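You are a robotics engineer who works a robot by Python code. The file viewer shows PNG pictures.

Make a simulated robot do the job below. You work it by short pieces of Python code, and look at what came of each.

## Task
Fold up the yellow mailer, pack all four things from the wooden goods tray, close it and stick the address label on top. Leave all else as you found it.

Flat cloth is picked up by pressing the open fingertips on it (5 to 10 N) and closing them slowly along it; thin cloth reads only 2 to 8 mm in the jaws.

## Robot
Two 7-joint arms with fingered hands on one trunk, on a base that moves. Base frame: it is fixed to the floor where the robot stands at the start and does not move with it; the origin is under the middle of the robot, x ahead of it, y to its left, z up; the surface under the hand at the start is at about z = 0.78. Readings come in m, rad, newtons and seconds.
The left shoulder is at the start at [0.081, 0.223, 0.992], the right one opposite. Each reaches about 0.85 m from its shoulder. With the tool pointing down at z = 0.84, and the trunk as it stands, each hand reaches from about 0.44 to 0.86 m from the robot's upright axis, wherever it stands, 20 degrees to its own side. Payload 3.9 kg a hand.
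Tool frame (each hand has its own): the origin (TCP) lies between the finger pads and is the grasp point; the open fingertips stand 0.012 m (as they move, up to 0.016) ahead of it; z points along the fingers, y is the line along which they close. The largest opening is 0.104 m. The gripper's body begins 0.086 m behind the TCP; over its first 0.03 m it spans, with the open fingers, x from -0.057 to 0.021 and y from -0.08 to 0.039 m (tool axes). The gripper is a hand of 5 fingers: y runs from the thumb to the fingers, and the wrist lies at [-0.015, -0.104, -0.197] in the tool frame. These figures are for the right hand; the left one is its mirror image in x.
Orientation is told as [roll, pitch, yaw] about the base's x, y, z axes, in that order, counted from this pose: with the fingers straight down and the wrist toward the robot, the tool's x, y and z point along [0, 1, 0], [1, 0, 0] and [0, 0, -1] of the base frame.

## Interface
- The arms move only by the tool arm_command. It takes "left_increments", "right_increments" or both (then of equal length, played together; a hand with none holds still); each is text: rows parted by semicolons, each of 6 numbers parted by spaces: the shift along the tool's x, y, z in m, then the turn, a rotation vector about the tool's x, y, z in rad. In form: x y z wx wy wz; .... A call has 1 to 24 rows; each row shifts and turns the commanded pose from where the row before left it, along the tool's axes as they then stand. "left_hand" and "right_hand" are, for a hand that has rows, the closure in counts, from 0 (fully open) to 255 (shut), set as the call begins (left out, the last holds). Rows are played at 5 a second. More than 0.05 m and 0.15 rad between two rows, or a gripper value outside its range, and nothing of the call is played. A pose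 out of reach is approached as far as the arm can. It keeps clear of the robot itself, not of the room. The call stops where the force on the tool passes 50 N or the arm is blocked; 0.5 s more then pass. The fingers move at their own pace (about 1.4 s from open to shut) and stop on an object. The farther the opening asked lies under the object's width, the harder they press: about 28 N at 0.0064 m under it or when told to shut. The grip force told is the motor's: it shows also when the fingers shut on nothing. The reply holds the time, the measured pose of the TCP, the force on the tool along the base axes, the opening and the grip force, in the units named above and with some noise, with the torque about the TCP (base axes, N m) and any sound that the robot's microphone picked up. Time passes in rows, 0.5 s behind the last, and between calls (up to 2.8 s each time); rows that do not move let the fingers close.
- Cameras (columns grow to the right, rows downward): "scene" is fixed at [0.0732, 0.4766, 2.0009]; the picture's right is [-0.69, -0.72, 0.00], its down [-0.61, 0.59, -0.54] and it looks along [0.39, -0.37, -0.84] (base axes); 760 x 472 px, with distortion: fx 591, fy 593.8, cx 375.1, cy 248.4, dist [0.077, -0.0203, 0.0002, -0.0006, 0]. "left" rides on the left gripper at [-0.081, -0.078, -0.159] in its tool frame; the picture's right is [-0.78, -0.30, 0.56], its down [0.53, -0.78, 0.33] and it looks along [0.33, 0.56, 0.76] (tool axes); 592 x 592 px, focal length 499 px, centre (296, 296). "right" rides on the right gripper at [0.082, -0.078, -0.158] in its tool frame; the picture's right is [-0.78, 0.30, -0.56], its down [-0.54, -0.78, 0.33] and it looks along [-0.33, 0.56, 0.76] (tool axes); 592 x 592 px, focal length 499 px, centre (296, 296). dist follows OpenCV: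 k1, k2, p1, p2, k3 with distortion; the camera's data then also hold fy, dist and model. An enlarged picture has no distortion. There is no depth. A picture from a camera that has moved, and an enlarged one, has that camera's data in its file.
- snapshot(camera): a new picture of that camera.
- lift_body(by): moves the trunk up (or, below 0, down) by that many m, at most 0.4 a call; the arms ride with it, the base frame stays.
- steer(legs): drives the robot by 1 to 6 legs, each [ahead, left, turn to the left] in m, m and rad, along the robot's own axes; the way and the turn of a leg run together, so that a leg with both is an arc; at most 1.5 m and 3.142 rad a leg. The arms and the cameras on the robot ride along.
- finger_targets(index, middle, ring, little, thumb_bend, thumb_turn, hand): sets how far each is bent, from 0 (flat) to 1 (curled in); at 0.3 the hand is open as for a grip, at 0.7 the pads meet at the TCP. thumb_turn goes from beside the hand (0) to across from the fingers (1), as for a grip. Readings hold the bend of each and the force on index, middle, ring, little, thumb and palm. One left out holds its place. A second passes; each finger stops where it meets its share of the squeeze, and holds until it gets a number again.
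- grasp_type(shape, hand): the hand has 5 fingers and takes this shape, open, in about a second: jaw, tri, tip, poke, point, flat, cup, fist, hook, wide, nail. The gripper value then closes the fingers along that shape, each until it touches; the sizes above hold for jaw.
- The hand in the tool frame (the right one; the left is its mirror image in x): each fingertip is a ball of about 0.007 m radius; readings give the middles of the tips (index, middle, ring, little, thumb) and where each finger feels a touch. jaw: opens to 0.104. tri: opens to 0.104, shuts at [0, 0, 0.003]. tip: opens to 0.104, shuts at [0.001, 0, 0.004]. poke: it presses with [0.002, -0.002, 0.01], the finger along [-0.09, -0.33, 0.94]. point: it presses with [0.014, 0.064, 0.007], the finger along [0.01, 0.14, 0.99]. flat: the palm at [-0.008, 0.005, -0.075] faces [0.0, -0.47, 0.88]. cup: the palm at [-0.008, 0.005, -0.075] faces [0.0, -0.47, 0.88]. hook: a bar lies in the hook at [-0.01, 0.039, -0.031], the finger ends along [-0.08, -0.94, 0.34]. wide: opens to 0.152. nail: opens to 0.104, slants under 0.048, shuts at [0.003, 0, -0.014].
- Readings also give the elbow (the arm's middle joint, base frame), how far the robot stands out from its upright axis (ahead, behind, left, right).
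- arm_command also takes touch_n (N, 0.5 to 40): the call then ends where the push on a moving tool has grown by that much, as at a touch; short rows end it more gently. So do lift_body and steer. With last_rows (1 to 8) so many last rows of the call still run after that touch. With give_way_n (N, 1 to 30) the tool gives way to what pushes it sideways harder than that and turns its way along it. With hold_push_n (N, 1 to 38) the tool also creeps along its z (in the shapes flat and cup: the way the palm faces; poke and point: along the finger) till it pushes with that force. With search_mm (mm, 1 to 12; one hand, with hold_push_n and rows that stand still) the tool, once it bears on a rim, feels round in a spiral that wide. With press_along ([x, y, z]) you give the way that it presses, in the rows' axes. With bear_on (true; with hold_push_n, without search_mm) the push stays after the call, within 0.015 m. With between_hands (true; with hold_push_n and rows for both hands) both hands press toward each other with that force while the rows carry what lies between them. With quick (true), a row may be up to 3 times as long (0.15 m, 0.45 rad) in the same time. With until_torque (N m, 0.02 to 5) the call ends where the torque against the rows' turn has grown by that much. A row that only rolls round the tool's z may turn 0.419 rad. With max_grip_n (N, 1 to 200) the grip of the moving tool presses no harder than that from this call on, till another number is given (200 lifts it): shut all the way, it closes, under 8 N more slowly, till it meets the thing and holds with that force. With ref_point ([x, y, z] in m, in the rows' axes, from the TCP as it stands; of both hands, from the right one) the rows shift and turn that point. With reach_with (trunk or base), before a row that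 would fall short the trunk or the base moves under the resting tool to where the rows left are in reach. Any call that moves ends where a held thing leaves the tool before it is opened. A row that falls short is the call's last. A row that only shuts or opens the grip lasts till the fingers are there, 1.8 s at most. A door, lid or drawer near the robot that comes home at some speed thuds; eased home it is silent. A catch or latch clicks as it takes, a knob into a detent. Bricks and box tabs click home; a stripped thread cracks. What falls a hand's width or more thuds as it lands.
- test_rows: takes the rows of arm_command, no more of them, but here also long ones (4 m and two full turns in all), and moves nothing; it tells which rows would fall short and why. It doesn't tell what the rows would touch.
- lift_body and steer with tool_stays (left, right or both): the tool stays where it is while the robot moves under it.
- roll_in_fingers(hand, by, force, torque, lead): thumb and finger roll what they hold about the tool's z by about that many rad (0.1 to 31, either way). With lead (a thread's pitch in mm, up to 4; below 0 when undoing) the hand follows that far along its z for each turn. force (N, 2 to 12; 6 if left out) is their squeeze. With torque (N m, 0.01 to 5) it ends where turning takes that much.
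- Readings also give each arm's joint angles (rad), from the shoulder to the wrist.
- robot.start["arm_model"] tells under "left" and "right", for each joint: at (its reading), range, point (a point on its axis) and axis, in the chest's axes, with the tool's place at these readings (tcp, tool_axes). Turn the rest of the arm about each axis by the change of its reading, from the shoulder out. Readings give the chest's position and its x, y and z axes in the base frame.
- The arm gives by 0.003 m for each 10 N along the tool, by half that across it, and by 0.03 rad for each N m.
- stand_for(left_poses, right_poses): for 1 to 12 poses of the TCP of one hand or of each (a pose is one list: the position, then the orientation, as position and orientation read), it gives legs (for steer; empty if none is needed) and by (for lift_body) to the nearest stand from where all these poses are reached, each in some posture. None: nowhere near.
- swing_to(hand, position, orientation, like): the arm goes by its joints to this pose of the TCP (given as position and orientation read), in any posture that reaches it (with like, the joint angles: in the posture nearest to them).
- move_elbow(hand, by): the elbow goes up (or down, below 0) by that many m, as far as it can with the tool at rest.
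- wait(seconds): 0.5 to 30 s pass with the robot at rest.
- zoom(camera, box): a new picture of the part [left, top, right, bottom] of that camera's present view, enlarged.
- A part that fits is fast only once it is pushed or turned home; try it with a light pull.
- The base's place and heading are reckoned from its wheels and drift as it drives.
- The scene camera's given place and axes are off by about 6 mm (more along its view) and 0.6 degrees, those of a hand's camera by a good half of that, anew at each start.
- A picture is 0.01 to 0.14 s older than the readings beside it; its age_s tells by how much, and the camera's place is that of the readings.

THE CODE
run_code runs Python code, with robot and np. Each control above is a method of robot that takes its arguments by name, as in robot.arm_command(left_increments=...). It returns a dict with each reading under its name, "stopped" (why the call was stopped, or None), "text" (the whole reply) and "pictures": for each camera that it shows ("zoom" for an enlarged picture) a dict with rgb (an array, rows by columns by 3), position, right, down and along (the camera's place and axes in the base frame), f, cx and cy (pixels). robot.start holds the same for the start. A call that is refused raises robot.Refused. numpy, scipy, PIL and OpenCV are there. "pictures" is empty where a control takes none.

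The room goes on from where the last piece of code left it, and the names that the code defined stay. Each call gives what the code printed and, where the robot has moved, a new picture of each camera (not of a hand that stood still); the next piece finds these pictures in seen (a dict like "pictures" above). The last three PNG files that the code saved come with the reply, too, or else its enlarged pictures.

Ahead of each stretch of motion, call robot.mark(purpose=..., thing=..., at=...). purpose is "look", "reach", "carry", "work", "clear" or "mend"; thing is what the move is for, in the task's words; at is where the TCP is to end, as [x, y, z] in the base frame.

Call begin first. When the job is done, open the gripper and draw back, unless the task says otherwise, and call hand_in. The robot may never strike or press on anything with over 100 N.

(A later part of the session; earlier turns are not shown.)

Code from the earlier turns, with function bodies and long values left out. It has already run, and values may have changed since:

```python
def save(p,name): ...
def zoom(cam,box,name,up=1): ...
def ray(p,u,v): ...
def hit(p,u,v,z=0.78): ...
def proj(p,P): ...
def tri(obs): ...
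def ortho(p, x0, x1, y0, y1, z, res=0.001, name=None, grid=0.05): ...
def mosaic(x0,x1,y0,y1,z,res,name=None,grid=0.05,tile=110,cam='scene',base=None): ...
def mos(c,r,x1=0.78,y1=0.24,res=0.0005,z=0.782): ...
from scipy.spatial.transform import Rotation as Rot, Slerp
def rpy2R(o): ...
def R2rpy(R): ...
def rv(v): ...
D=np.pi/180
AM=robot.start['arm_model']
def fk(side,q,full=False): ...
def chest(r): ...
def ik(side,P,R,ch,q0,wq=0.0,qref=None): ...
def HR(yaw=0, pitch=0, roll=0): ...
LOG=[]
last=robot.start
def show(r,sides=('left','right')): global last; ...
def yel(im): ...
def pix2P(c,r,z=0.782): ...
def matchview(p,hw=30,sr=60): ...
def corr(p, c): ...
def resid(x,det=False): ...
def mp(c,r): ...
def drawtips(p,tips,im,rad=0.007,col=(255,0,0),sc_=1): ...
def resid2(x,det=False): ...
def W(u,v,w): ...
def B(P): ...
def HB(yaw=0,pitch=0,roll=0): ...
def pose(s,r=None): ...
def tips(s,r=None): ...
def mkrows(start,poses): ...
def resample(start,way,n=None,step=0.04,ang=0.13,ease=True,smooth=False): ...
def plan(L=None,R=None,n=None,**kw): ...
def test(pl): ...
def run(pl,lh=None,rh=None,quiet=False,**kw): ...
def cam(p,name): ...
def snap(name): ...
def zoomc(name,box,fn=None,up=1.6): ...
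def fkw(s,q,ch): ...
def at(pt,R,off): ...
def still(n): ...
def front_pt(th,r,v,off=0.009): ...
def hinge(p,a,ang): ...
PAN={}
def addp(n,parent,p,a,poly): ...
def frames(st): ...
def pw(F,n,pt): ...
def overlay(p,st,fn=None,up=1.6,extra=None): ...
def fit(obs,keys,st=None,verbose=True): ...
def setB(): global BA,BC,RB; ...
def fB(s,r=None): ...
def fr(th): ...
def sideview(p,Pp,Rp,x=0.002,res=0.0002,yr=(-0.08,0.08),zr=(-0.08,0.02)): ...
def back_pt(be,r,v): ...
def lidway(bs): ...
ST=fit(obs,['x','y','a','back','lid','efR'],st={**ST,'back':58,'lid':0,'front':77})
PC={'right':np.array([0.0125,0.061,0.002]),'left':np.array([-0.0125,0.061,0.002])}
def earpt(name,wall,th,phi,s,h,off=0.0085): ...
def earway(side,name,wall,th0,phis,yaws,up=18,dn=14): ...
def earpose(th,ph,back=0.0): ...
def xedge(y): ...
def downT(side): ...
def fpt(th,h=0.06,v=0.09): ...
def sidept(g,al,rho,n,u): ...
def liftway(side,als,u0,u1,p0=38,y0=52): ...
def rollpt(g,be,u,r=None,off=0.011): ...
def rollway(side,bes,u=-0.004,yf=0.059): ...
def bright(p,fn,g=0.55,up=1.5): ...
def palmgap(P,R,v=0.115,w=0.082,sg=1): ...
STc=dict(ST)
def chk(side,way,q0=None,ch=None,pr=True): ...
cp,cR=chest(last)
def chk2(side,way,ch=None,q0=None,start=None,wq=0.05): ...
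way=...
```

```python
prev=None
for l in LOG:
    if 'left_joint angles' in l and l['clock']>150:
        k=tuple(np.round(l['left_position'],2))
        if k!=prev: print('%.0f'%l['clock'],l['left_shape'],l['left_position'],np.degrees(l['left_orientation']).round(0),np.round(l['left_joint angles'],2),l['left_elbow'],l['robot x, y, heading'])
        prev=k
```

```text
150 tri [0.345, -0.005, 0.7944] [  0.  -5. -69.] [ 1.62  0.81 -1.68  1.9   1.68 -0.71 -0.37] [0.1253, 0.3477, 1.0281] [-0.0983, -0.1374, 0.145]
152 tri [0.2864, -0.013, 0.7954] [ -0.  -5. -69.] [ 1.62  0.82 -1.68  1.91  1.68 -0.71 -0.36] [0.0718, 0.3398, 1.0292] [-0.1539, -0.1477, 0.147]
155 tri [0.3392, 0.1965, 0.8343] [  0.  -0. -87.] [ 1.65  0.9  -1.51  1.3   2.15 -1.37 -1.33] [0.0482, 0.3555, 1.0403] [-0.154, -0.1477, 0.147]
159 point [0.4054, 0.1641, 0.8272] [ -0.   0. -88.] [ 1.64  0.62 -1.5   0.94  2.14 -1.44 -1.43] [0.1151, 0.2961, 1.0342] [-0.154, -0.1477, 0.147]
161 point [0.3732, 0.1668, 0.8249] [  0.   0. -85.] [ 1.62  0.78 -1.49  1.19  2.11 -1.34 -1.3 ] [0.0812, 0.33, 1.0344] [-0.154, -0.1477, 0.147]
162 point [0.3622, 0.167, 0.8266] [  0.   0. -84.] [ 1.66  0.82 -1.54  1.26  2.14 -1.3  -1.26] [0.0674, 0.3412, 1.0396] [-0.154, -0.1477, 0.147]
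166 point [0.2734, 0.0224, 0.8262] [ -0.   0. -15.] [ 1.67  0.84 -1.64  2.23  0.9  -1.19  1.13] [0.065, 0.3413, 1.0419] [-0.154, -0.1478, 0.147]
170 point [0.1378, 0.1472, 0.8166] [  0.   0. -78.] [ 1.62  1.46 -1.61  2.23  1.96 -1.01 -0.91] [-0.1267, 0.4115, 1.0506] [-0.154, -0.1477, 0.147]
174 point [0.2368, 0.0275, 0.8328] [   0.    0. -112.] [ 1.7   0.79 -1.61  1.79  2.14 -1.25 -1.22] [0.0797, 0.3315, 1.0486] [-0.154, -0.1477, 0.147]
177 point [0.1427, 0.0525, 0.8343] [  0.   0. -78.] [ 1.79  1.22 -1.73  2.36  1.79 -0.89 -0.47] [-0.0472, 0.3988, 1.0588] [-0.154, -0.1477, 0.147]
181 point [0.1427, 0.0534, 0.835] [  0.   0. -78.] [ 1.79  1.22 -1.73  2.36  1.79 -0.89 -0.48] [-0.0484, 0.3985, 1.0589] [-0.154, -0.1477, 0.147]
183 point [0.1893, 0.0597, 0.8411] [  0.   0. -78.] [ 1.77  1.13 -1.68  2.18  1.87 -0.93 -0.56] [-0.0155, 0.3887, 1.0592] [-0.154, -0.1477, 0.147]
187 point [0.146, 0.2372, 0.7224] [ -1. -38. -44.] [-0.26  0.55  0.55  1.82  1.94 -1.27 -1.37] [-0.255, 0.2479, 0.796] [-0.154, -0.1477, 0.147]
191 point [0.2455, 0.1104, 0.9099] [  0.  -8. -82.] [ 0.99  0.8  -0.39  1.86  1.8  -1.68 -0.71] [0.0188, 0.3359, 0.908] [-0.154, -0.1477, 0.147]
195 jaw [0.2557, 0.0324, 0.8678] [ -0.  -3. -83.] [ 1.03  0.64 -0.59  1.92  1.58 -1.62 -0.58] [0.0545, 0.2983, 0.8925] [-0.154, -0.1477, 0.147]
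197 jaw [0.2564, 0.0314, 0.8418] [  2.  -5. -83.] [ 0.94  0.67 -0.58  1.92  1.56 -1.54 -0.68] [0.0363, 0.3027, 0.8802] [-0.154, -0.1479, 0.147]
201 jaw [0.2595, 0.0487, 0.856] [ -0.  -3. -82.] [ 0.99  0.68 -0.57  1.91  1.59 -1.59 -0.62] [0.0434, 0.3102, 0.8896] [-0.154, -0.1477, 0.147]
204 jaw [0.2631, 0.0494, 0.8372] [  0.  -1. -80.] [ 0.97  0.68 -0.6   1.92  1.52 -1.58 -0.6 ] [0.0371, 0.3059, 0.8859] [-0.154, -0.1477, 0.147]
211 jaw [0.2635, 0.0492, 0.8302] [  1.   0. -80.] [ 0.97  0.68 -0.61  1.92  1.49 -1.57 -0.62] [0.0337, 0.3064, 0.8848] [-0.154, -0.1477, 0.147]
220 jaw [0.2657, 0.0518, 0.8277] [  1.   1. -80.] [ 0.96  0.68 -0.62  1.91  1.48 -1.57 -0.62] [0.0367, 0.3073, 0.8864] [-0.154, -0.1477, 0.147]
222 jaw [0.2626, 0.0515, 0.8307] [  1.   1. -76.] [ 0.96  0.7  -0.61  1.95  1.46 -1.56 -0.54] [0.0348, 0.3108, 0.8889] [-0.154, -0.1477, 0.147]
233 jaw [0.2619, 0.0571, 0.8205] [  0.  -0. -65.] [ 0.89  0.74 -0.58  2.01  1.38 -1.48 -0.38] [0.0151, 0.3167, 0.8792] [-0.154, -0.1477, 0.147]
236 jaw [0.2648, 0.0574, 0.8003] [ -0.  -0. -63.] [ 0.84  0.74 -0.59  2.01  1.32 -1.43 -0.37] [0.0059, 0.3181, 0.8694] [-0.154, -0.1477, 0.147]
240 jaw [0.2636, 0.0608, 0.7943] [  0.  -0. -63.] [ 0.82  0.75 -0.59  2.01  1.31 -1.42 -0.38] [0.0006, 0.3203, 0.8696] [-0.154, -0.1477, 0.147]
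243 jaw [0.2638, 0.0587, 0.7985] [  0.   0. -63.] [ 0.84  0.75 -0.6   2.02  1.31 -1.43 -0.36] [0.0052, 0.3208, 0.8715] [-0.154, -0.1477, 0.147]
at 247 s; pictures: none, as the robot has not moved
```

```python
for (x,y,a) in ((0.333,-0.11,-10),(0.345,-0.11,-13),(0.335,-0.14,-10)):
    ST.update(x=x,y=y,a=a,tu=0,tv=0,z=0.779); setB()
    c=W(-0.0733,-0.2723,0); print((x,y,a),'overhang',xedge(c[1])-c[0])
    way=[at((-0.064,-0.272,-0.024),HB(52,38),PC['right'])]+liftway('right',[20,45,88],-0.056,-0.032,38,52)+rollway('right',[0,92])+[(W(-0.014,-0.118,0.021),HB(90,0)),(W(-0.014,-0.118,0.021),HB(93,14,-32))]
    for d in ((0,0),):
        ch=(cp+np.array([d[0],d[1],0]),cR)
        print(chk2('right',way,ch=ch,q0=np.array([0.1,0.6,0.2,2.0,1.9,-1.3,-1.2]),start=way[0],wq=0.0).round(2))
        w2=[at((-0.04,-0.19,0.11),HB(35,25),PC['right']),at((-0.04,-0.09,0.045),HB(35,25),PC['right']),at((-0.078,-0.292,0.03),HB(52,38),PC['right']),way[0]]
        print(chk2('right',w2,ch=ch,wq=0.0).round(2))
        print(chk2('left',[(W(-0.0129,0.1175,0.024),HB(-99,14,32))],ch=ch,wq=0).round(2))
ST.update(STc); setB()
```

```text
(0.333, -0.11, -10) overhang 0.03860602197838975
[[ 0.    0.38  3.    0.34 -0.24 -0.48  0.8  -0.53  0.27  0.64  2.13  1.79 -0.99 -1.31]
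 [ 0.    0.24  3.    0.3  -0.19 -0.56  0.83 -0.49  0.55  0.7   2.27  1.73 -1.04 -0.94]
 [ 0.    0.28  3.    0.31 -0.09 -0.64  0.88 -0.27  0.94  0.61  2.23  1.83 -1.16 -0.74]
 [ 0.    0.42  3.    0.35  0.09 -0.63  0.95  0.89  1.11 -0.41  2.09  1.8  -1.34 -0.45]
 [ 0.    0.43  3.    0.35  0.09 -0.63  0.95  0.87  1.09 -0.41  2.08  1.8  -1.3  -0.47]
 [ 0.    0.46  3.    0.36  0.15 -0.57  0.92  1.03  0.85 -0.66  2.05  1.51 -1.4  -0.29]
 [ 0.    0.5   3.    0.37  0.13 -0.57  0.9   0.93  0.83 -0.74  2.02  1.39 -1.32 -0.35]
 [ 0.    0.17  3.    0.28  0.05 -0.62  0.89  0.53  1.02 -0.64  2.35  0.81 -0.78 -0.35]]
[[ 0.19  0.    3.    0.23 -0.12 -0.69  1.05  1.68  1.92 -1.92  2.51  0.23 -0.71  1.18]
 [ 0.07  0.    3.    0.23  0.15 -0.6   1.02  1.58  1.03 -2.14  2.51 -0.21 -1.34  1.72]
 [ 0.    0.    6.    0.31 -0.06 -0.68  1.13  0.64  1.89 -1.66  2.25 -2.05 -0.78  3.  ]
 [ 0.    0.12  6.    0.34 -0.03 -0.69  1.07  0.66  1.68 -1.7   2.13 -1.95 -0.77  2.88]]
[[ 0.    0.82  5.    0.46  0.03  0.3   0.87  0.93  0.66 -0.72  1.65  1.77 -1.19 -1.58]]
(0.345, -0.11, -13) overhang 0.039427757115333834
[[ 0.    0.33  3.    0.33 -0.25 -0.47  0.8  -0.56  0.22  0.63  2.18  1.74 -0.94 -1.29]
 [ 0.    0.19  3.    0.29 -0.21 -0.55  0.83 -0.51  0.51  0.69  2.32  1.66 -1.   -0.89]
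 [ 0.    0.23  3.    0.3  -0.1  -0.63  0.87 -0.29  0.91  0.62  2.28  1.77 -1.13 -0.67]
 [ 0.    0.4   3.    0.35  0.09 -0.63  0.95  0.88  1.11 -0.41  2.11  1.76 -1.32 -0.39]
 [ 0.    0.41  3.    0.35  0.09 -0.63  0.95  0.86  1.09 -0.41  2.1   1.76 -1.28 -0.41]
 [ 0.    0.46  3.    0.36  0.15 -0.57  0.92  1.03  0.84 -0.66  2.05  1.47 -1.39 -0.24]
 [ 0.    0.5   3.    0.37  0.13 -0.56  0.9   0.93  0.82 -0.74  2.01  1.35 -1.31 -0.3 ]
 [ 0.    0.17  3.    0.28  0.05 -0.61  0.88  0.55  0.99 -0.66  2.35  0.72 -0.82 -0.27]]
[[ 0.21  0.    3.    0.23 -0.1  -0.69  1.05  1.68  1.88 -1.94  2.51  0.16 -0.83  1.26]
 [ 0.06  0.    3.    0.23  0.16 -0.59  1.01  1.54  0.96 -2.08  2.51 -0.17 -1.44  1.73]
 [ 0.    0.    6.    0.29 -0.11 -0.68  1.1   1.15  1.94 -2.09  2.31 -2.09 -0.62  3.  ]
 [ 0.    0.22  6.    0.33 -0.05 -0.69  1.06  1.24  1.7  -2.27  2.18 -1.89 -0.72  2.79]]
[[ 0.    0.75  5.    0.48  0.05  0.28  0.88  0.99  0.6  -0.73  1.53  1.8  -1.26 -1.66]]
(0.335, -0.14, -10) overhang 0.038346021978389766
[[ 0.    0.45  3.    0.36 -0.23 -0.49  0.8  -0.51  0.3   0.71  2.06  1.85 -1.05 -1.34]
 [ 0.    0.32  3.    0.32 -0.19 -0.57  0.83 -0.5   0.57  0.76  2.19  1.82 -1.09 -1.01]
 [ 0.    0.36  3.    0.33 -0.1  -0.64  0.89 -0.33  0.95  0.69  2.16  1.91 -1.2  -0.83]
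 [ 0.    0.36  4.    0.36  0.04 -0.65  1.16 -0.28  1.95  0.35  2.06  2.5  -0.75 -1.02]
 [ 0.    0.32  4.    0.36  0.05 -0.65  1.16 -0.34  1.94  0.4   2.05  2.54 -0.73 -1.06]
 [ 0.    0.27  1.    0.36  0.13 -0.57  1.21 -0.57  2.29  0.48  2.04  2.57 -0.47 -0.95]
 [ 0.    0.19  1.    0.37  0.16 -0.55  1.19 -0.75  2.37  0.47  2.01  2.53 -0.33 -0.98]
 [ 0.    0.18  3.    0.28  0.16 -0.56  1.19 -0.71  2.37  0.16  2.34  2.31  0.56 -1.24]]
[[ 0.15  0.    3.    0.23 -0.15 -0.68  1.06  1.66  2.01 -1.88  2.51  0.34 -0.56  1.05]
 [ 0.08  0.    3.    0.23  0.11 -0.63  1.04  1.71  1.18 -2.29  2.51 -0.27 -1.2   1.73]
 [ 0.    0.02  1.    0.33 -0.26 -0.59  0.91  2.25  2.54 -2.38  2.17 -0.88  0.74  1.67]
 [ 0.    0.    1.    0.36 -0.24 -0.57  0.87  2.41  2.57 -2.57  2.06 -0.97  0.72  1.61]]
[[ 0.    0.85  3.    0.45  0.05  0.28  0.87  0.95  0.6  -0.75  1.67  1.72 -1.16 -1.52]]
at 247 s; pictures: none, as the robot has not moved
```

```python
ST.update(x=0.335,y=-0.11,a=-10,tu=0,tv=0,z=0.779); setB()
PL,RL=pose('left'); PR,RR=pose('right')
tL=(W(-0.0129,0.1175,0.026),HB(-99,13,31)); tR=at((-0.035,-0.19,0.11),HB(85,5),PC['right'])
up=np.array([0,0,1.0])
n=16
wl=resample((PL+up*0.008,RL),[(tL[0]+up*0.006,tL[1])],n=n-4)
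pl={'left':[(PL+up*0.002,RL),(PL+up*0.005,RL),(PL+up*0.008,RL)]+wl+[tL],
    'right':resample((PR,RR),[(PR+up*0.065+np.array([-0.01,-0.01,0]),RR),(tR[0]+up*0.02,tR[1])],n=n,smooth=True)}
print([round(p[0][2],3) for p in pl['right']])
test(pl)
```

```text
[np.float64(0.858), np.float64(0.886), np.float64(0.907), np.float64(0.908), np.float64(0.908), np.float64(0.908), np.float64(0.908), np.float64(0.908), np.float64(0.907), np.float64(0.907), np.float64(0.907), np.float64(0.906), np.float64(0.905), np.float64(0.905), np.float64(0.904), np.float64(0.903)]
every row is in reach
left fingertips at the last pose, as now bent (base frame): [[0.336, -0.004, 0.803], [0.35, -0.006, 0.811], [0.364, -0.007, 0.822], [0.371, -0.005, 0.84], [0.347, 0.018, 0.801]]
right fingertips at the last pose, as now bent (base frame): [[0.275, -0.291, 0.91], [0.292, -0.295, 0.909], [0.308, -0.297, 0.914], [0.322, -0.307, 0.933], [0.247, -0.42, 0.9]]
at 247 s; pictures: scene
```

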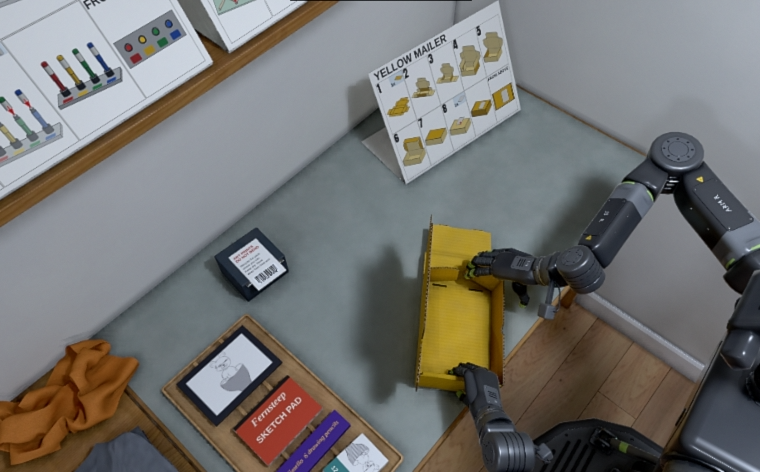

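```python
robot.mark(purpose='carry',thing='yellow mailer: turn it back square and set it fully on the table',at=[float(x) for x in tL[0]])
r=run(pl)
print(fB('left'),fB('right'),last['left_touch'])
```

```text
>> left joints allow a turn about the tool's z of : [3.491, -2.618]
  >> right joints allow a turn about the tool's z of : [1.047, -2.967]
left t=251.7 P [0.3427 0.0077 0.8055] rpy [  31.5  -12.9 -108.9] F [-0.3, 0.3, -2.3] w 0.0116 ff [2.3, 0.6, 0.9, 1.3, 5.2, 0.0]
right t=251.7 P [ 0.2644 -0.3568  0.9046] rpy [ 0.2 -5.3 74.9] F [0.1, 0.6, 0.4] w 0.1184 ff [0.1, 0.1, 0.0, 0.0, 0.1, 0.1]
   left B [-0.0129  0.1172  0.0265] err mm [ 0.  -0.3  0.5] deg 0.5 q [ 0.92  0.64 -0.71  1.64  1.74 -1.21 -1.58] elbow [0.0363, 0.2923, 0.8785]
   right B [-0.0267 -0.2553  0.1256] err mm [-0.5 -1.   1.1] deg 0.4 q [ 1.84  1.51 -1.59  2.14  2.04 -1.03 -0.63] elbow [0.02, -0.676, 1.0682]
[-0.3  0.2 -2.3] [-0.   0.6  0.4] [[-0.0067, 0.007, 0.0018], [0.0102, 0.0061, 0.0014], [0.0268, 0.0052, -0.0017], [0.042, 0.0056, -0.0123], [0.0, -0.0054, 0.0035]]
at 252 s; pictures: scene, right, left
```

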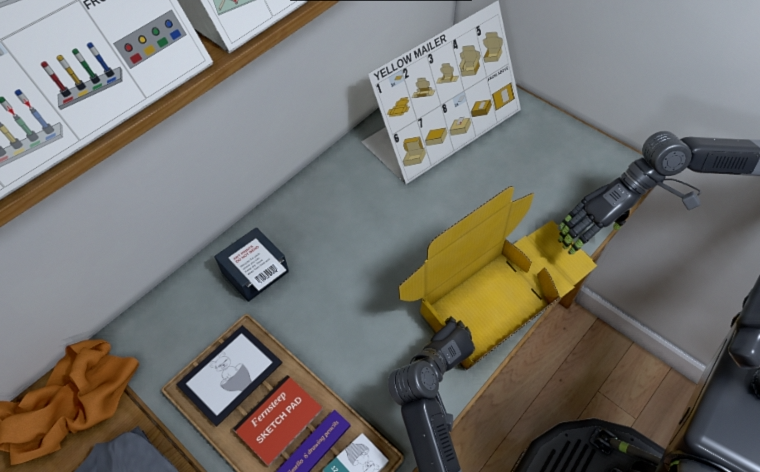

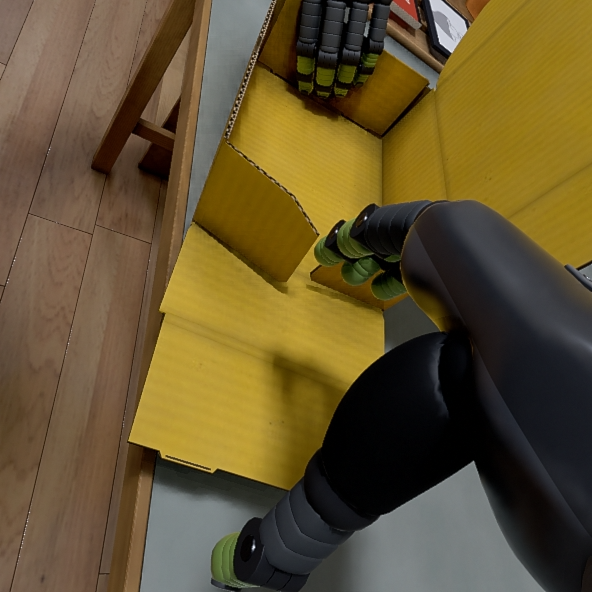

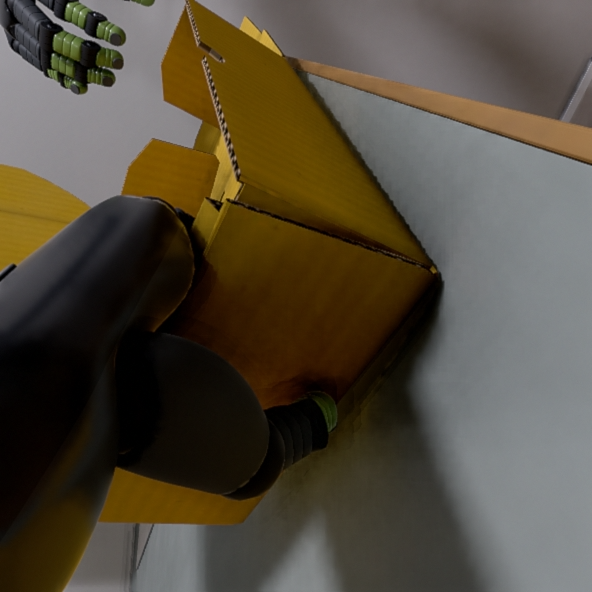

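```python
z2=zoomc('right',[245,10,425,190],'r0.png',up=1.8); bright(z2,'r0.png',0.6,1.8)
robot.mark(purpose='work',thing='left side wall of the yellow mailer: press its top down so the tabs click',at=[float(x) for x in pose('left')[0]-np.array([0,0,0.009])])
r=show(robot.arm_command(left_increments=still(12),hold_push_n=22,press_along=downT('left')),sides=['left'])
print(fB('left'),last['left_gripper_force'],B(pose('left')[0])); print(B(tips('left')),last['left_touch'],last['left_wrist_torque'])
z1=zoomc('left',[150,150,350,350]); bright(z1,'l.png',0.6,1.8)
z2=zoomc('right',[245,10,425,190]); bright(z2,'r.png',0.6,1.8)
```

```text
>> left joints allow a turn about the tool's z of : [3.491, -2.443]
left t=254.5 P [0.3446 0.0085 0.798 ] rpy [  30.1  -13.7 -108.3] F [7.1, -1.0, 20.5] w 0.0111 ff [7.3, 0.7, 0.8, 0.7, 5.2, 14.4]
[ 4.9  0.3 16.4] 7.0 [-0.0111  0.1184  0.019 ]
[[-0.0165  0.106   0.0161]
 [-0.0018  0.1065  0.0247]
 [ 0.0119  0.1081  0.0346]
 [ 0.0193  0.1105  0.0524]
 [-0.0088  0.1278  0.0152]] [[-0.0082, 0.0106, 0.0086], [0.011, 0.0049, 0.0018], [0.0276, 0.0034, -0.0013], [0.0436, 0.0057, -0.0134], [0.0004, -0.0035, 0.0029]] [0.34, 1.2, 0.0]
at 254 s; pictures: scene, left, r0.png, l.png, r.png
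```

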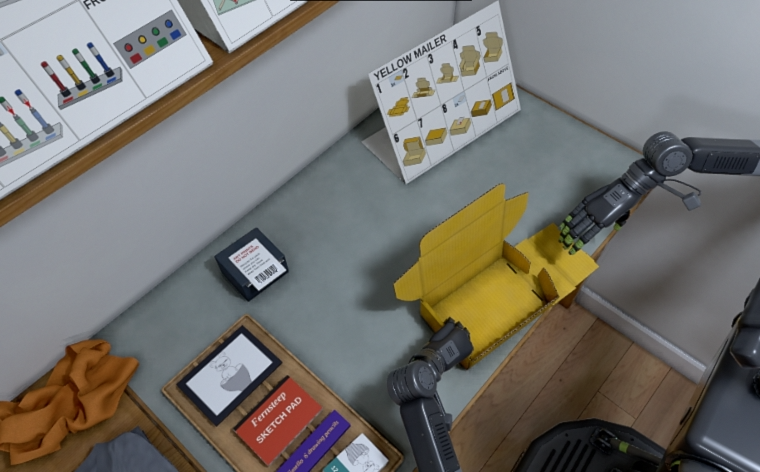

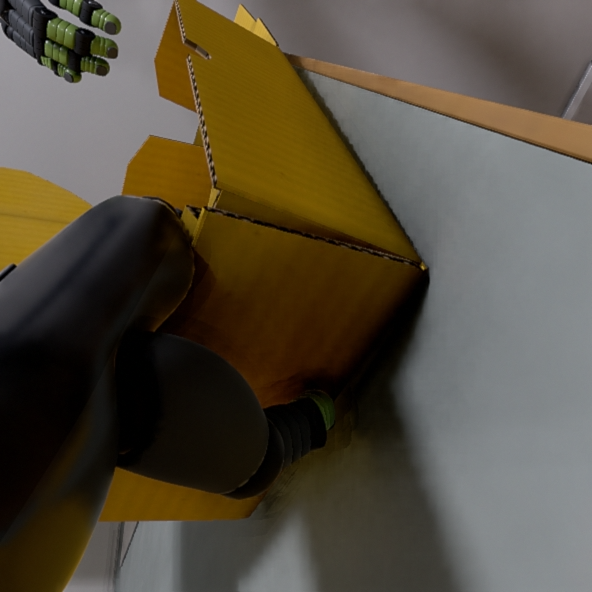

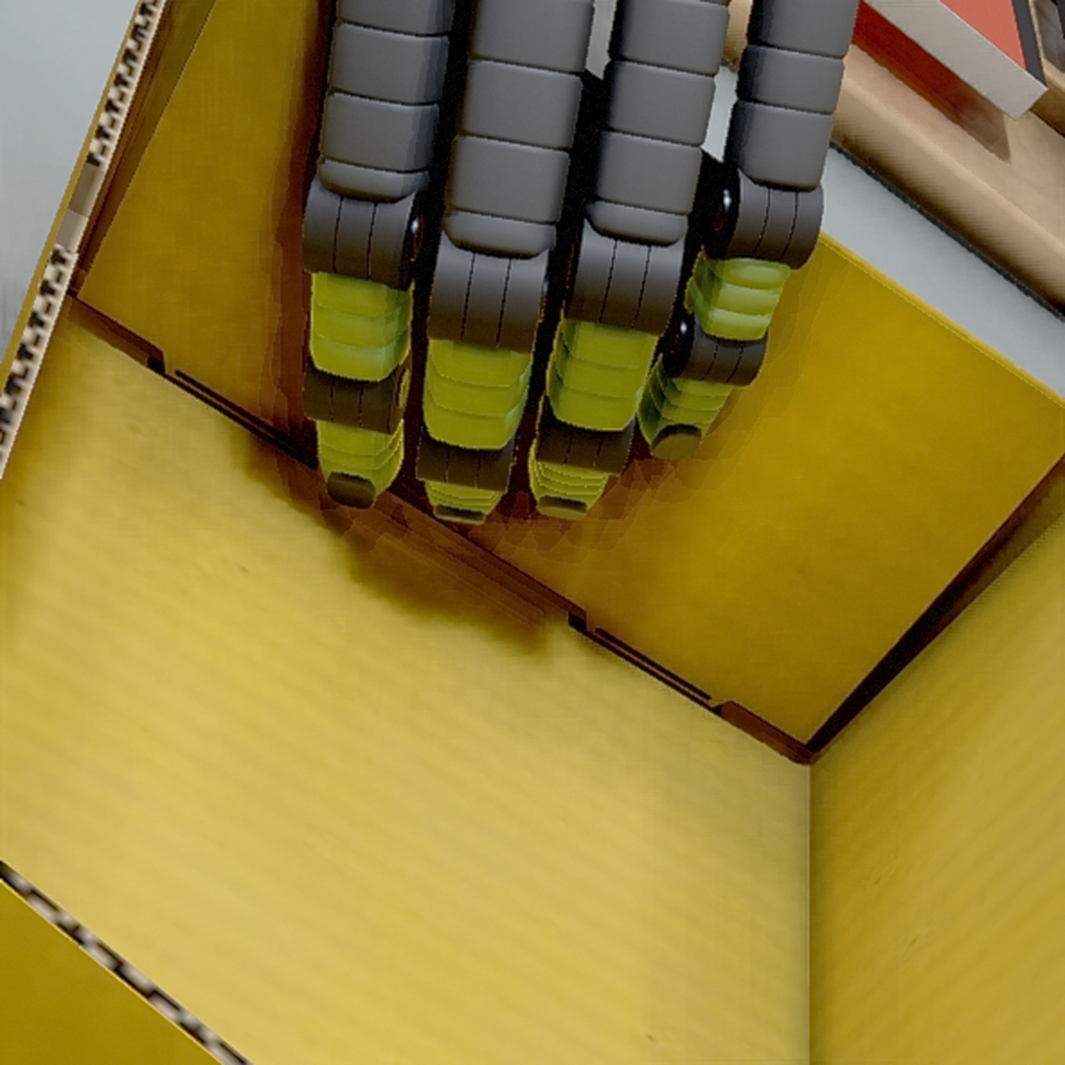

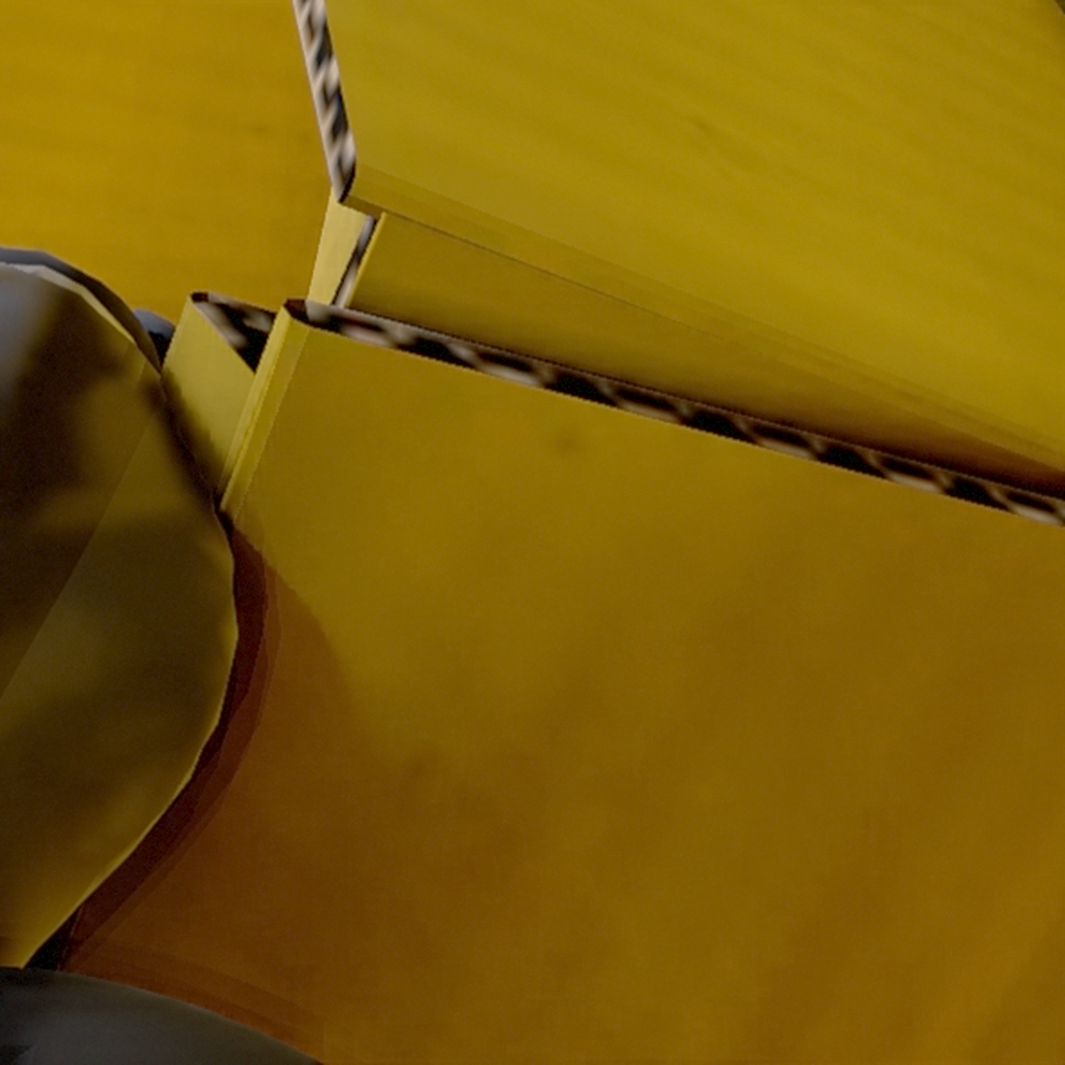

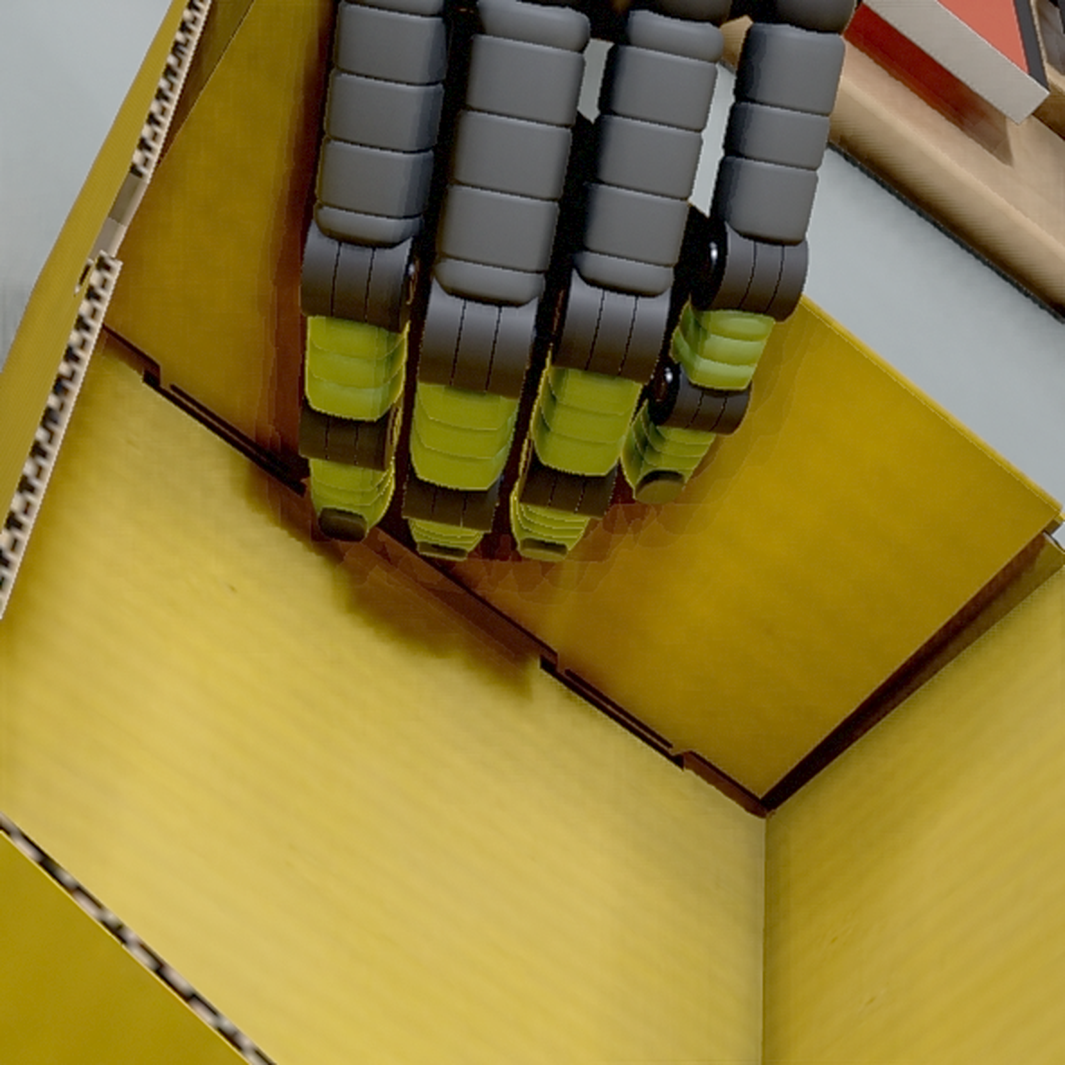

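```python
def runoff(pl,off,**kw):
    # rows from the commanded pose, which lies 'off' (dict side -> base vector) from the measured one
    args={}
    for s,p in pl.items():
        P,R=pose(s); args[s+'_increments']=mkrows((P+np.array(off.get(s,np.zeros(3))),R),p)
    for k,nm in (('lh','left_hand'),('rh','right_hand')):
        if k in kw: args[nm]=kw.pop(k)
    r=show(robot.arm_command(**args,**kw),sides=list(pl))
    for s,p in pl.items(): print('  ',s,'B',B(pose(s)[0]),'err mm',((pose(s)[0]-p[-1][0])*1000).round(1),'deg %.1f'%(Rot.from_matrix(pose(s)[1].T@p[-1][1]).magnitude()/D),'q',np.round(last[s+'_joint angles'],2))
    return r
P,R=pose('left'); b=B(P)
way=[(W(b[0],b[1],0.019),HB(-98,13,22)),(W(b[0],b[1],0.017),HB(-96,12,0)),(W(b[0],b[1],0.021),HB(-95,12,-11))]
pl=plan(L=way,n=10); test(pl)
robot.mark(purpose='work',thing='left side wall of the yellow mailer: roll the palm onto the middle of its top',at=[float(x) for x in way[-1][0]])
r=runoff(pl,{'left':np.array([-0.001,0,-0.008])})
print(fB('left'),last['left_gripper_force']); print(B(tips('left')),last['left_touch'],last['left_wrist_torque'])
z2=zoomc('right',[245,10,445,210]); bright(z2,'r.png',0.6,1.8)
```

```text
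every row is in reach
left fingertips at the last pose, as now bent (base frame): [[0.334, -0.001, 0.789], [0.35, -0.006, 0.786], [0.367, -0.009, 0.786], [0.383, -0.013, 0.795], [0.345, 0.018, 0.784]]
  >> left joints allow a turn about the tool's z of : [0.524, -4.538]
left t=257.5 P [0.3435 0.0093 0.7965] rpy [  -9.7  -11.4 -105.7] F [-0.8, 0.2, -0.6] w 0.0104 ff [3.4, 1.2, 0.2, 0.0, 4.8, 0.0]
   left B [-0.0123  0.119   0.0175] err mm [-1.1  0.8 -3.5] deg 1.5 q [ 1.26  0.34 -0.92  1.01  1.81 -1.75 -1.32]
[-0.8  0.1 -0.6] 7.0
[[-0.0195  0.1076  0.0175]
 [-0.0032  0.1059  0.0152]
 [ 0.0139  0.1063  0.0147]
 [ 0.0303  0.1059  0.025 ]
 [-0.0132  0.1272  0.0132]] [[-0.0067, 0.0078, 0.0039], [0.0101, 0.0055, 0.0033], [0.0266, 0.0031, -0.0005], None, [0.0002, -0.0027, 0.0032]] [0.0, -0.04, -0.01]
at 258 s; pictures: scene, left, r.png
```

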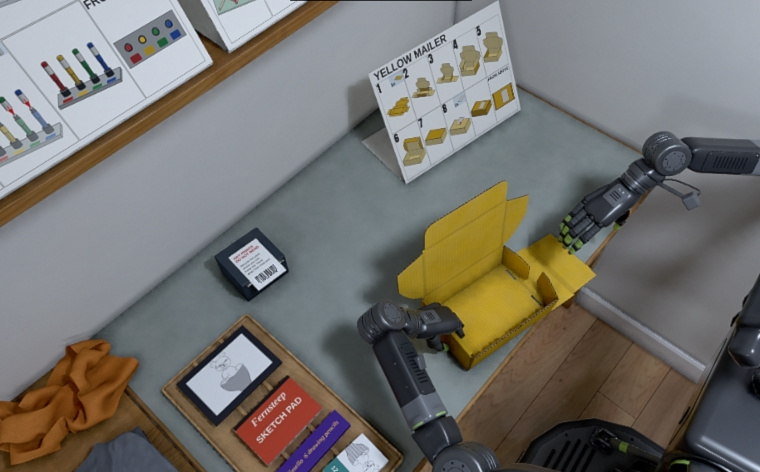

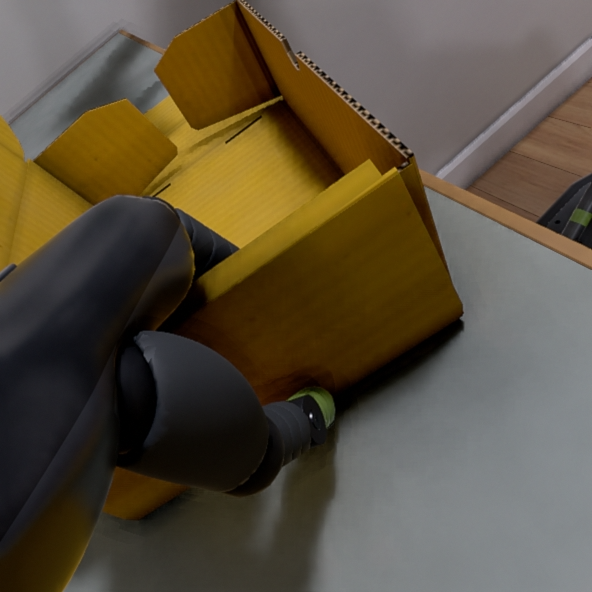

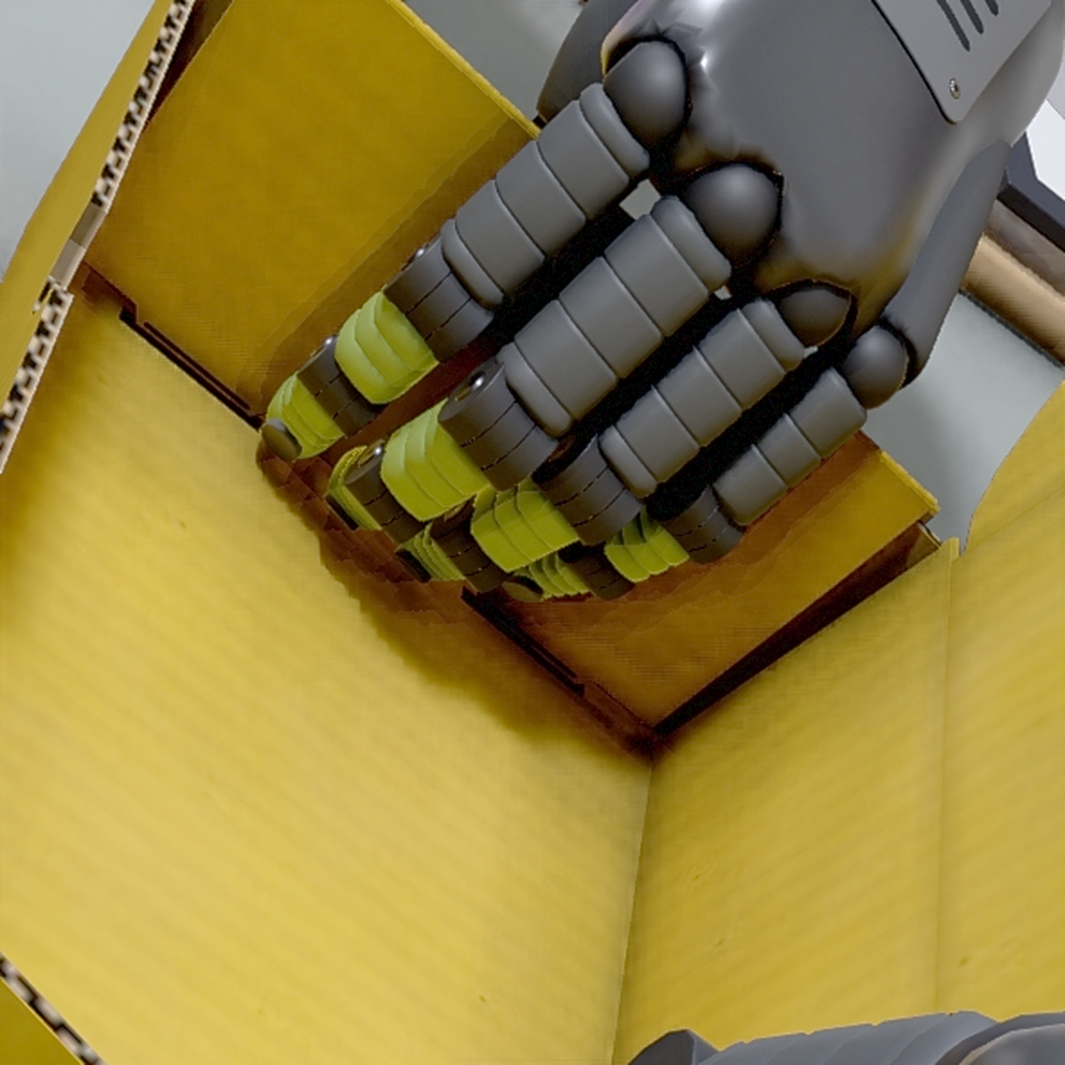

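```python
z1=zoomc('left',[310,130,510,330]); bright(z1,'l.png',0.7,1.8)
z2=zoomc('right',[200,0,460,260]); bright(z2,'r.png',0.7,1.8)
pr_=snap('right'); bright(pr_,'r2.png',0.8,1.8)
```

```text
at 258 s; pictures: l.png, r.png, r2.png
```

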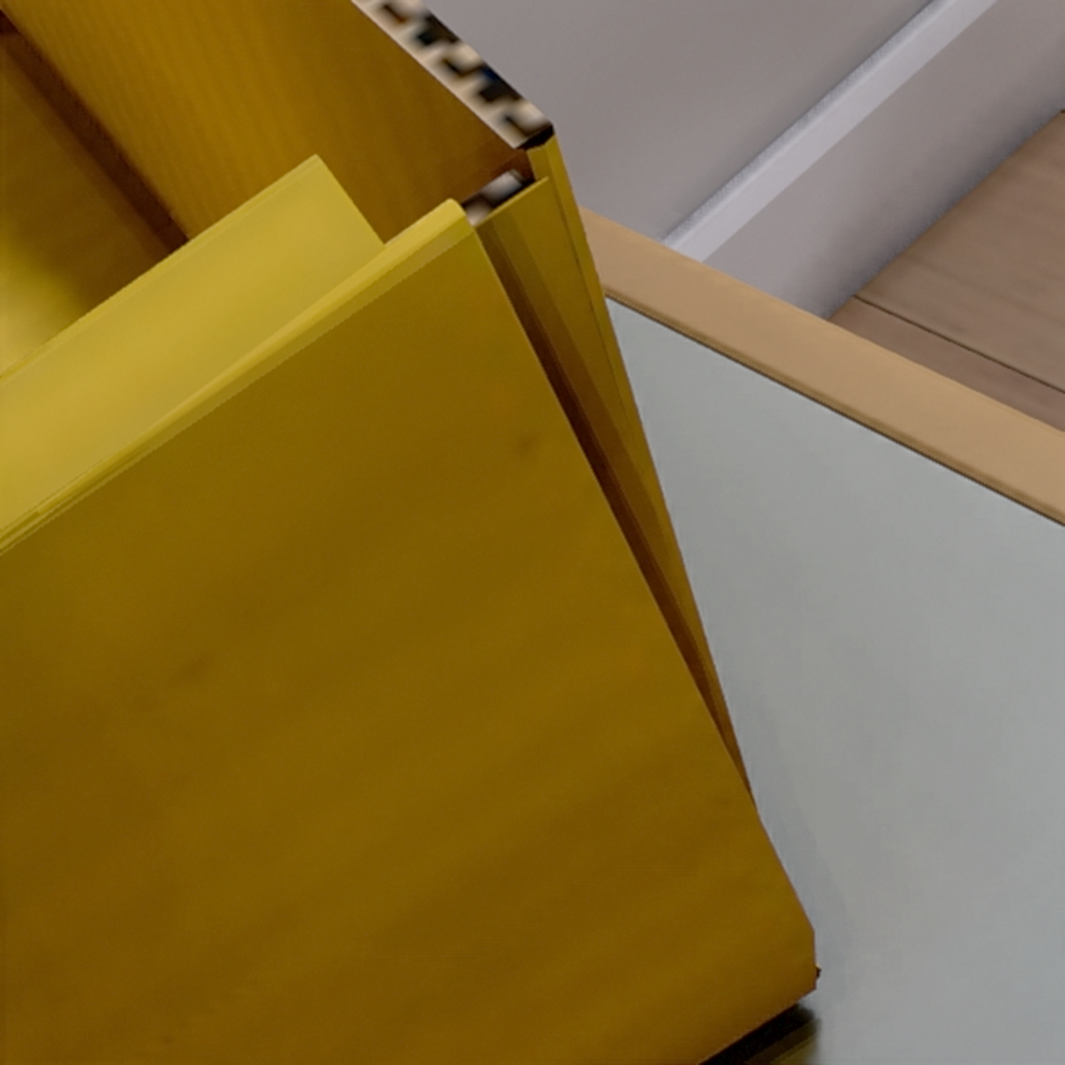

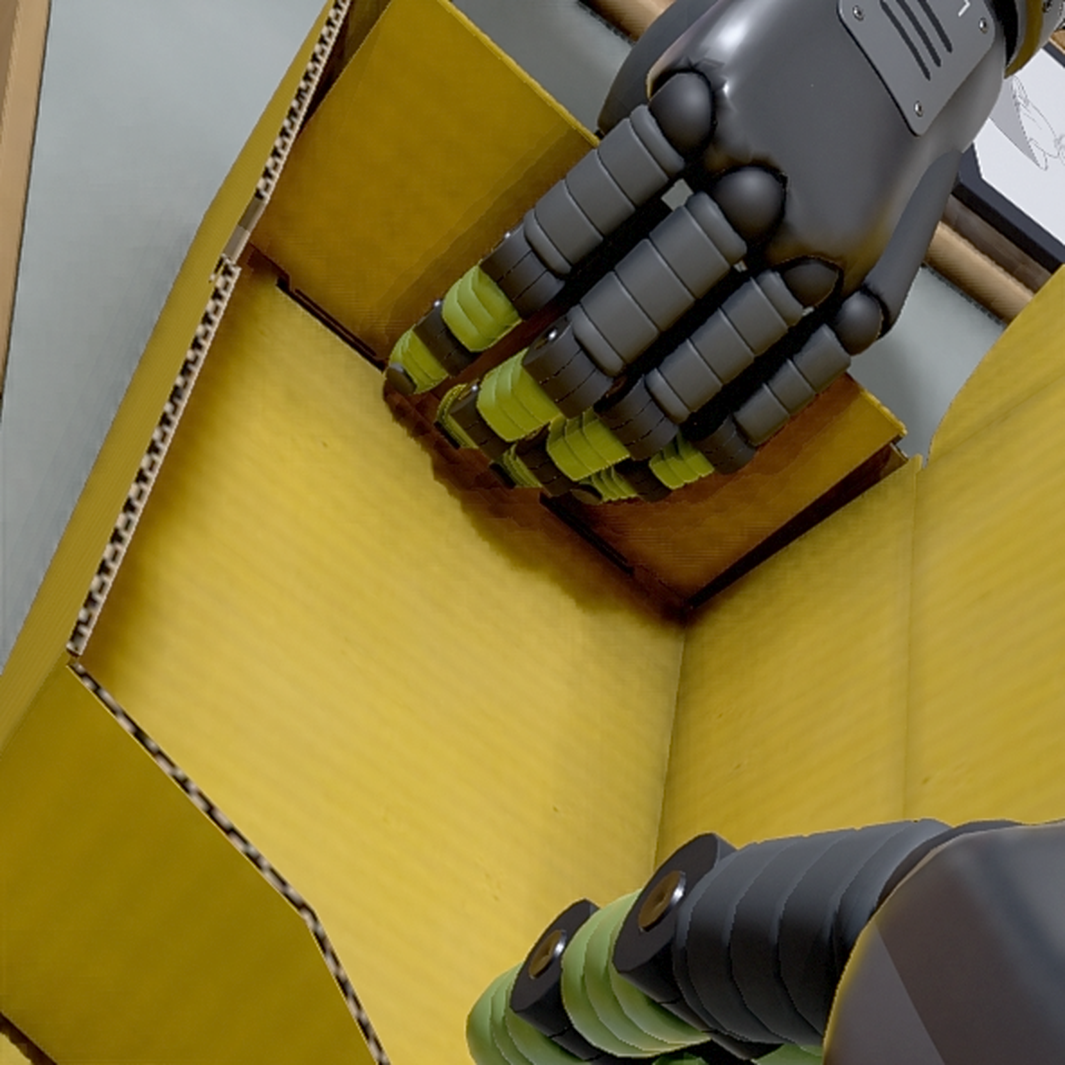

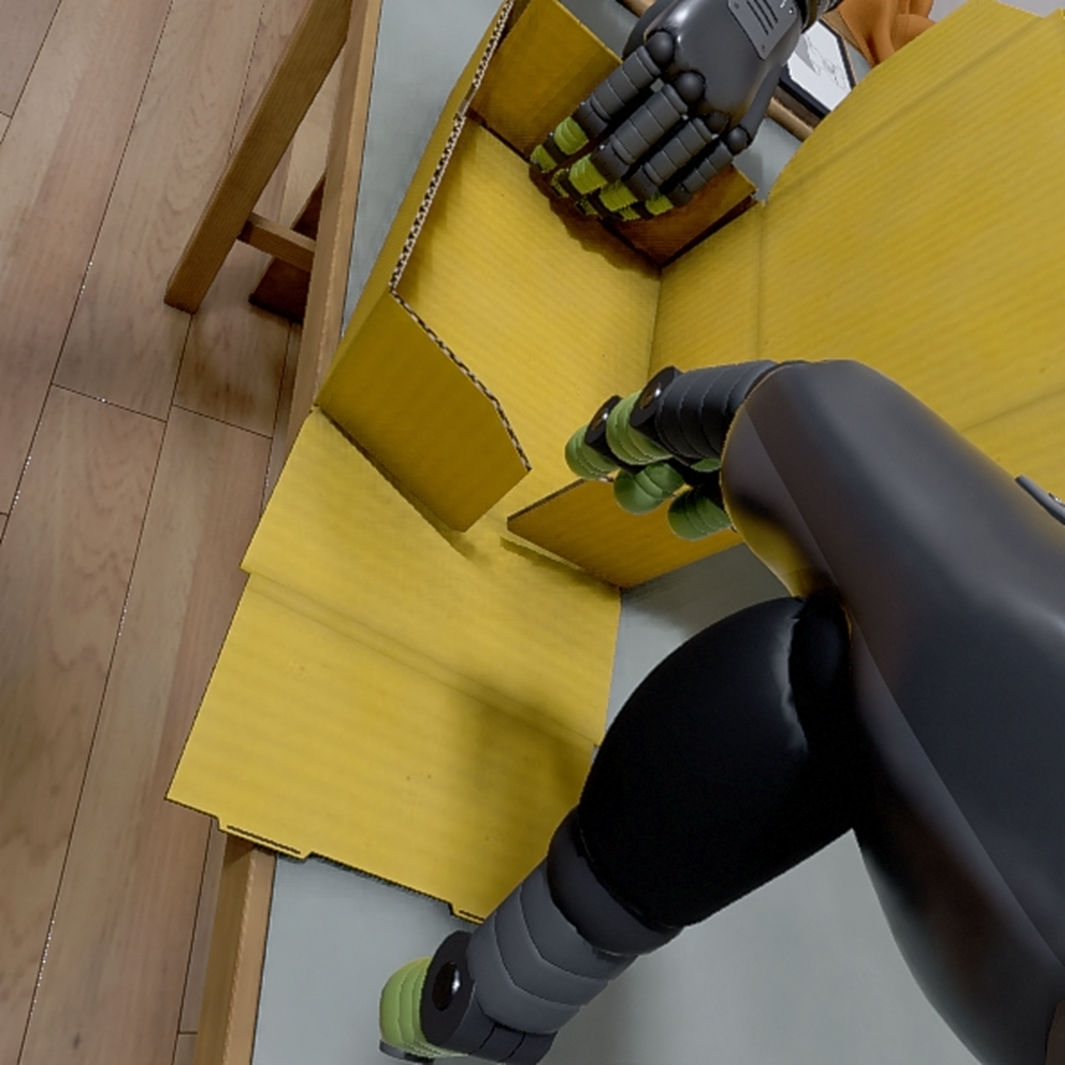

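```python
U=1.8
obs=[(z1,'sideL',(-0.0803,0.195,0.0),(462/U,215/U)),(z1,'sideL',(-0.0803,0.1215,0.0),(815/U,980/U)),(z1,'stripL',(-0.0765,0.2013,0.0),(322/U,162/U)),
     (z1,'front',(-0.152,0.118,0.0),(550/U,128/U)),(z2,'stripL',(0.0765,0.2013,0.0),(903/U,432/U)),(z2,'back',(0.153,0.118),(918/U,458/U)),
     (z2,'floor',(-0.058,0.1127),(277/U,286/U)),(z2,'floor',(0.0265,0.1127),(541/U,500/U)),
     (pr_,'innerR',(-0.0733,-0.2723),(166/U,797/U)),(pr_,'sideR',(-0.0803,-0.195),(242/U,568/U)),(pr_,'sideR',(-0.0803,-0.121),(314/U,408/U)),(pr_,'sideR',(0.0803,-0.121),(621/U,590/U)),(z2,'front',(-0.152,-0.118,0.0),(70/U,650/U)),
     (pr_,'efR',(-0.1345,-0.1926,0),(528/U,470/U)),(pr_,'ebR',(0.0825,-0.189,0),(508/U,528/U))]
st=fit(obs,['x','y','a','sideL','stripL','front','back','tv','tu','z','efR','ebR'],{**ST,'stripL':55})
F=frames(st); print(pw(F,'floor',PAN['floor']['poly']))
ST.update(st); setB()
print('ridge',[B(pw(F,'stripL',(u,0.2013,0))) for u in (-0.07,-0.05,0)],'outer top',B(pw(F,'sideL',(-0.05,0.195,0))))
print(B(pose('left')[0]),B(tips('left')))
c=W(-0.0733,-0.2723,0); print('overhang',xedge(c[1])-c[0])
```

```text
{'x': 0.3369, 'y': -0.11, 'a': -9.2806, 'sideL': 90.6465, 'stripL': 91.9225, 'front': 85.0111, 'back': 84.8631, 'tv': 1.9987, 'tu': -0.0471, 'z': 0.7805, 'efR': 70.6371, 'ebR': 82.6491} res mm [-0.6 -0.   1.4 -0.9 -0.3  0.8  1.1  1.4  0.4 -0.1  0.8 -0.8  0.1 -1.  -0.   0.2  0.3  0.4 -0.1 -0.5 -1.   0.  -0.1  2.5  0.  -0.6  0.7  0.6  0.1  0. ]
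[[ 0.2387 -0.2156  0.7848]
 [ 0.2774  0.0213  0.7846]
 [ 0.4352 -0.0045  0.7791]
 [ 0.3965 -0.2414  0.7793]]
ridge [array([-0.0672,  0.1129,  0.0815]), array([-0.0473,  0.1129,  0.0808]), array([0.0027, 0.1129, 0.079 ])] outer top [-0.0473  0.1207  0.0796]
[-0.0128  0.1188  0.0175] [[-0.02    0.1075  0.0175]
 [-0.0038  0.1057  0.0152]
 [ 0.0134  0.1058  0.0147]
 [ 0.0298  0.1052  0.025 ]
 [-0.0135  0.1271  0.0132]]
overhang 0.031559111443164506
at 258 s; pictures: none, as the robot has not moved
```

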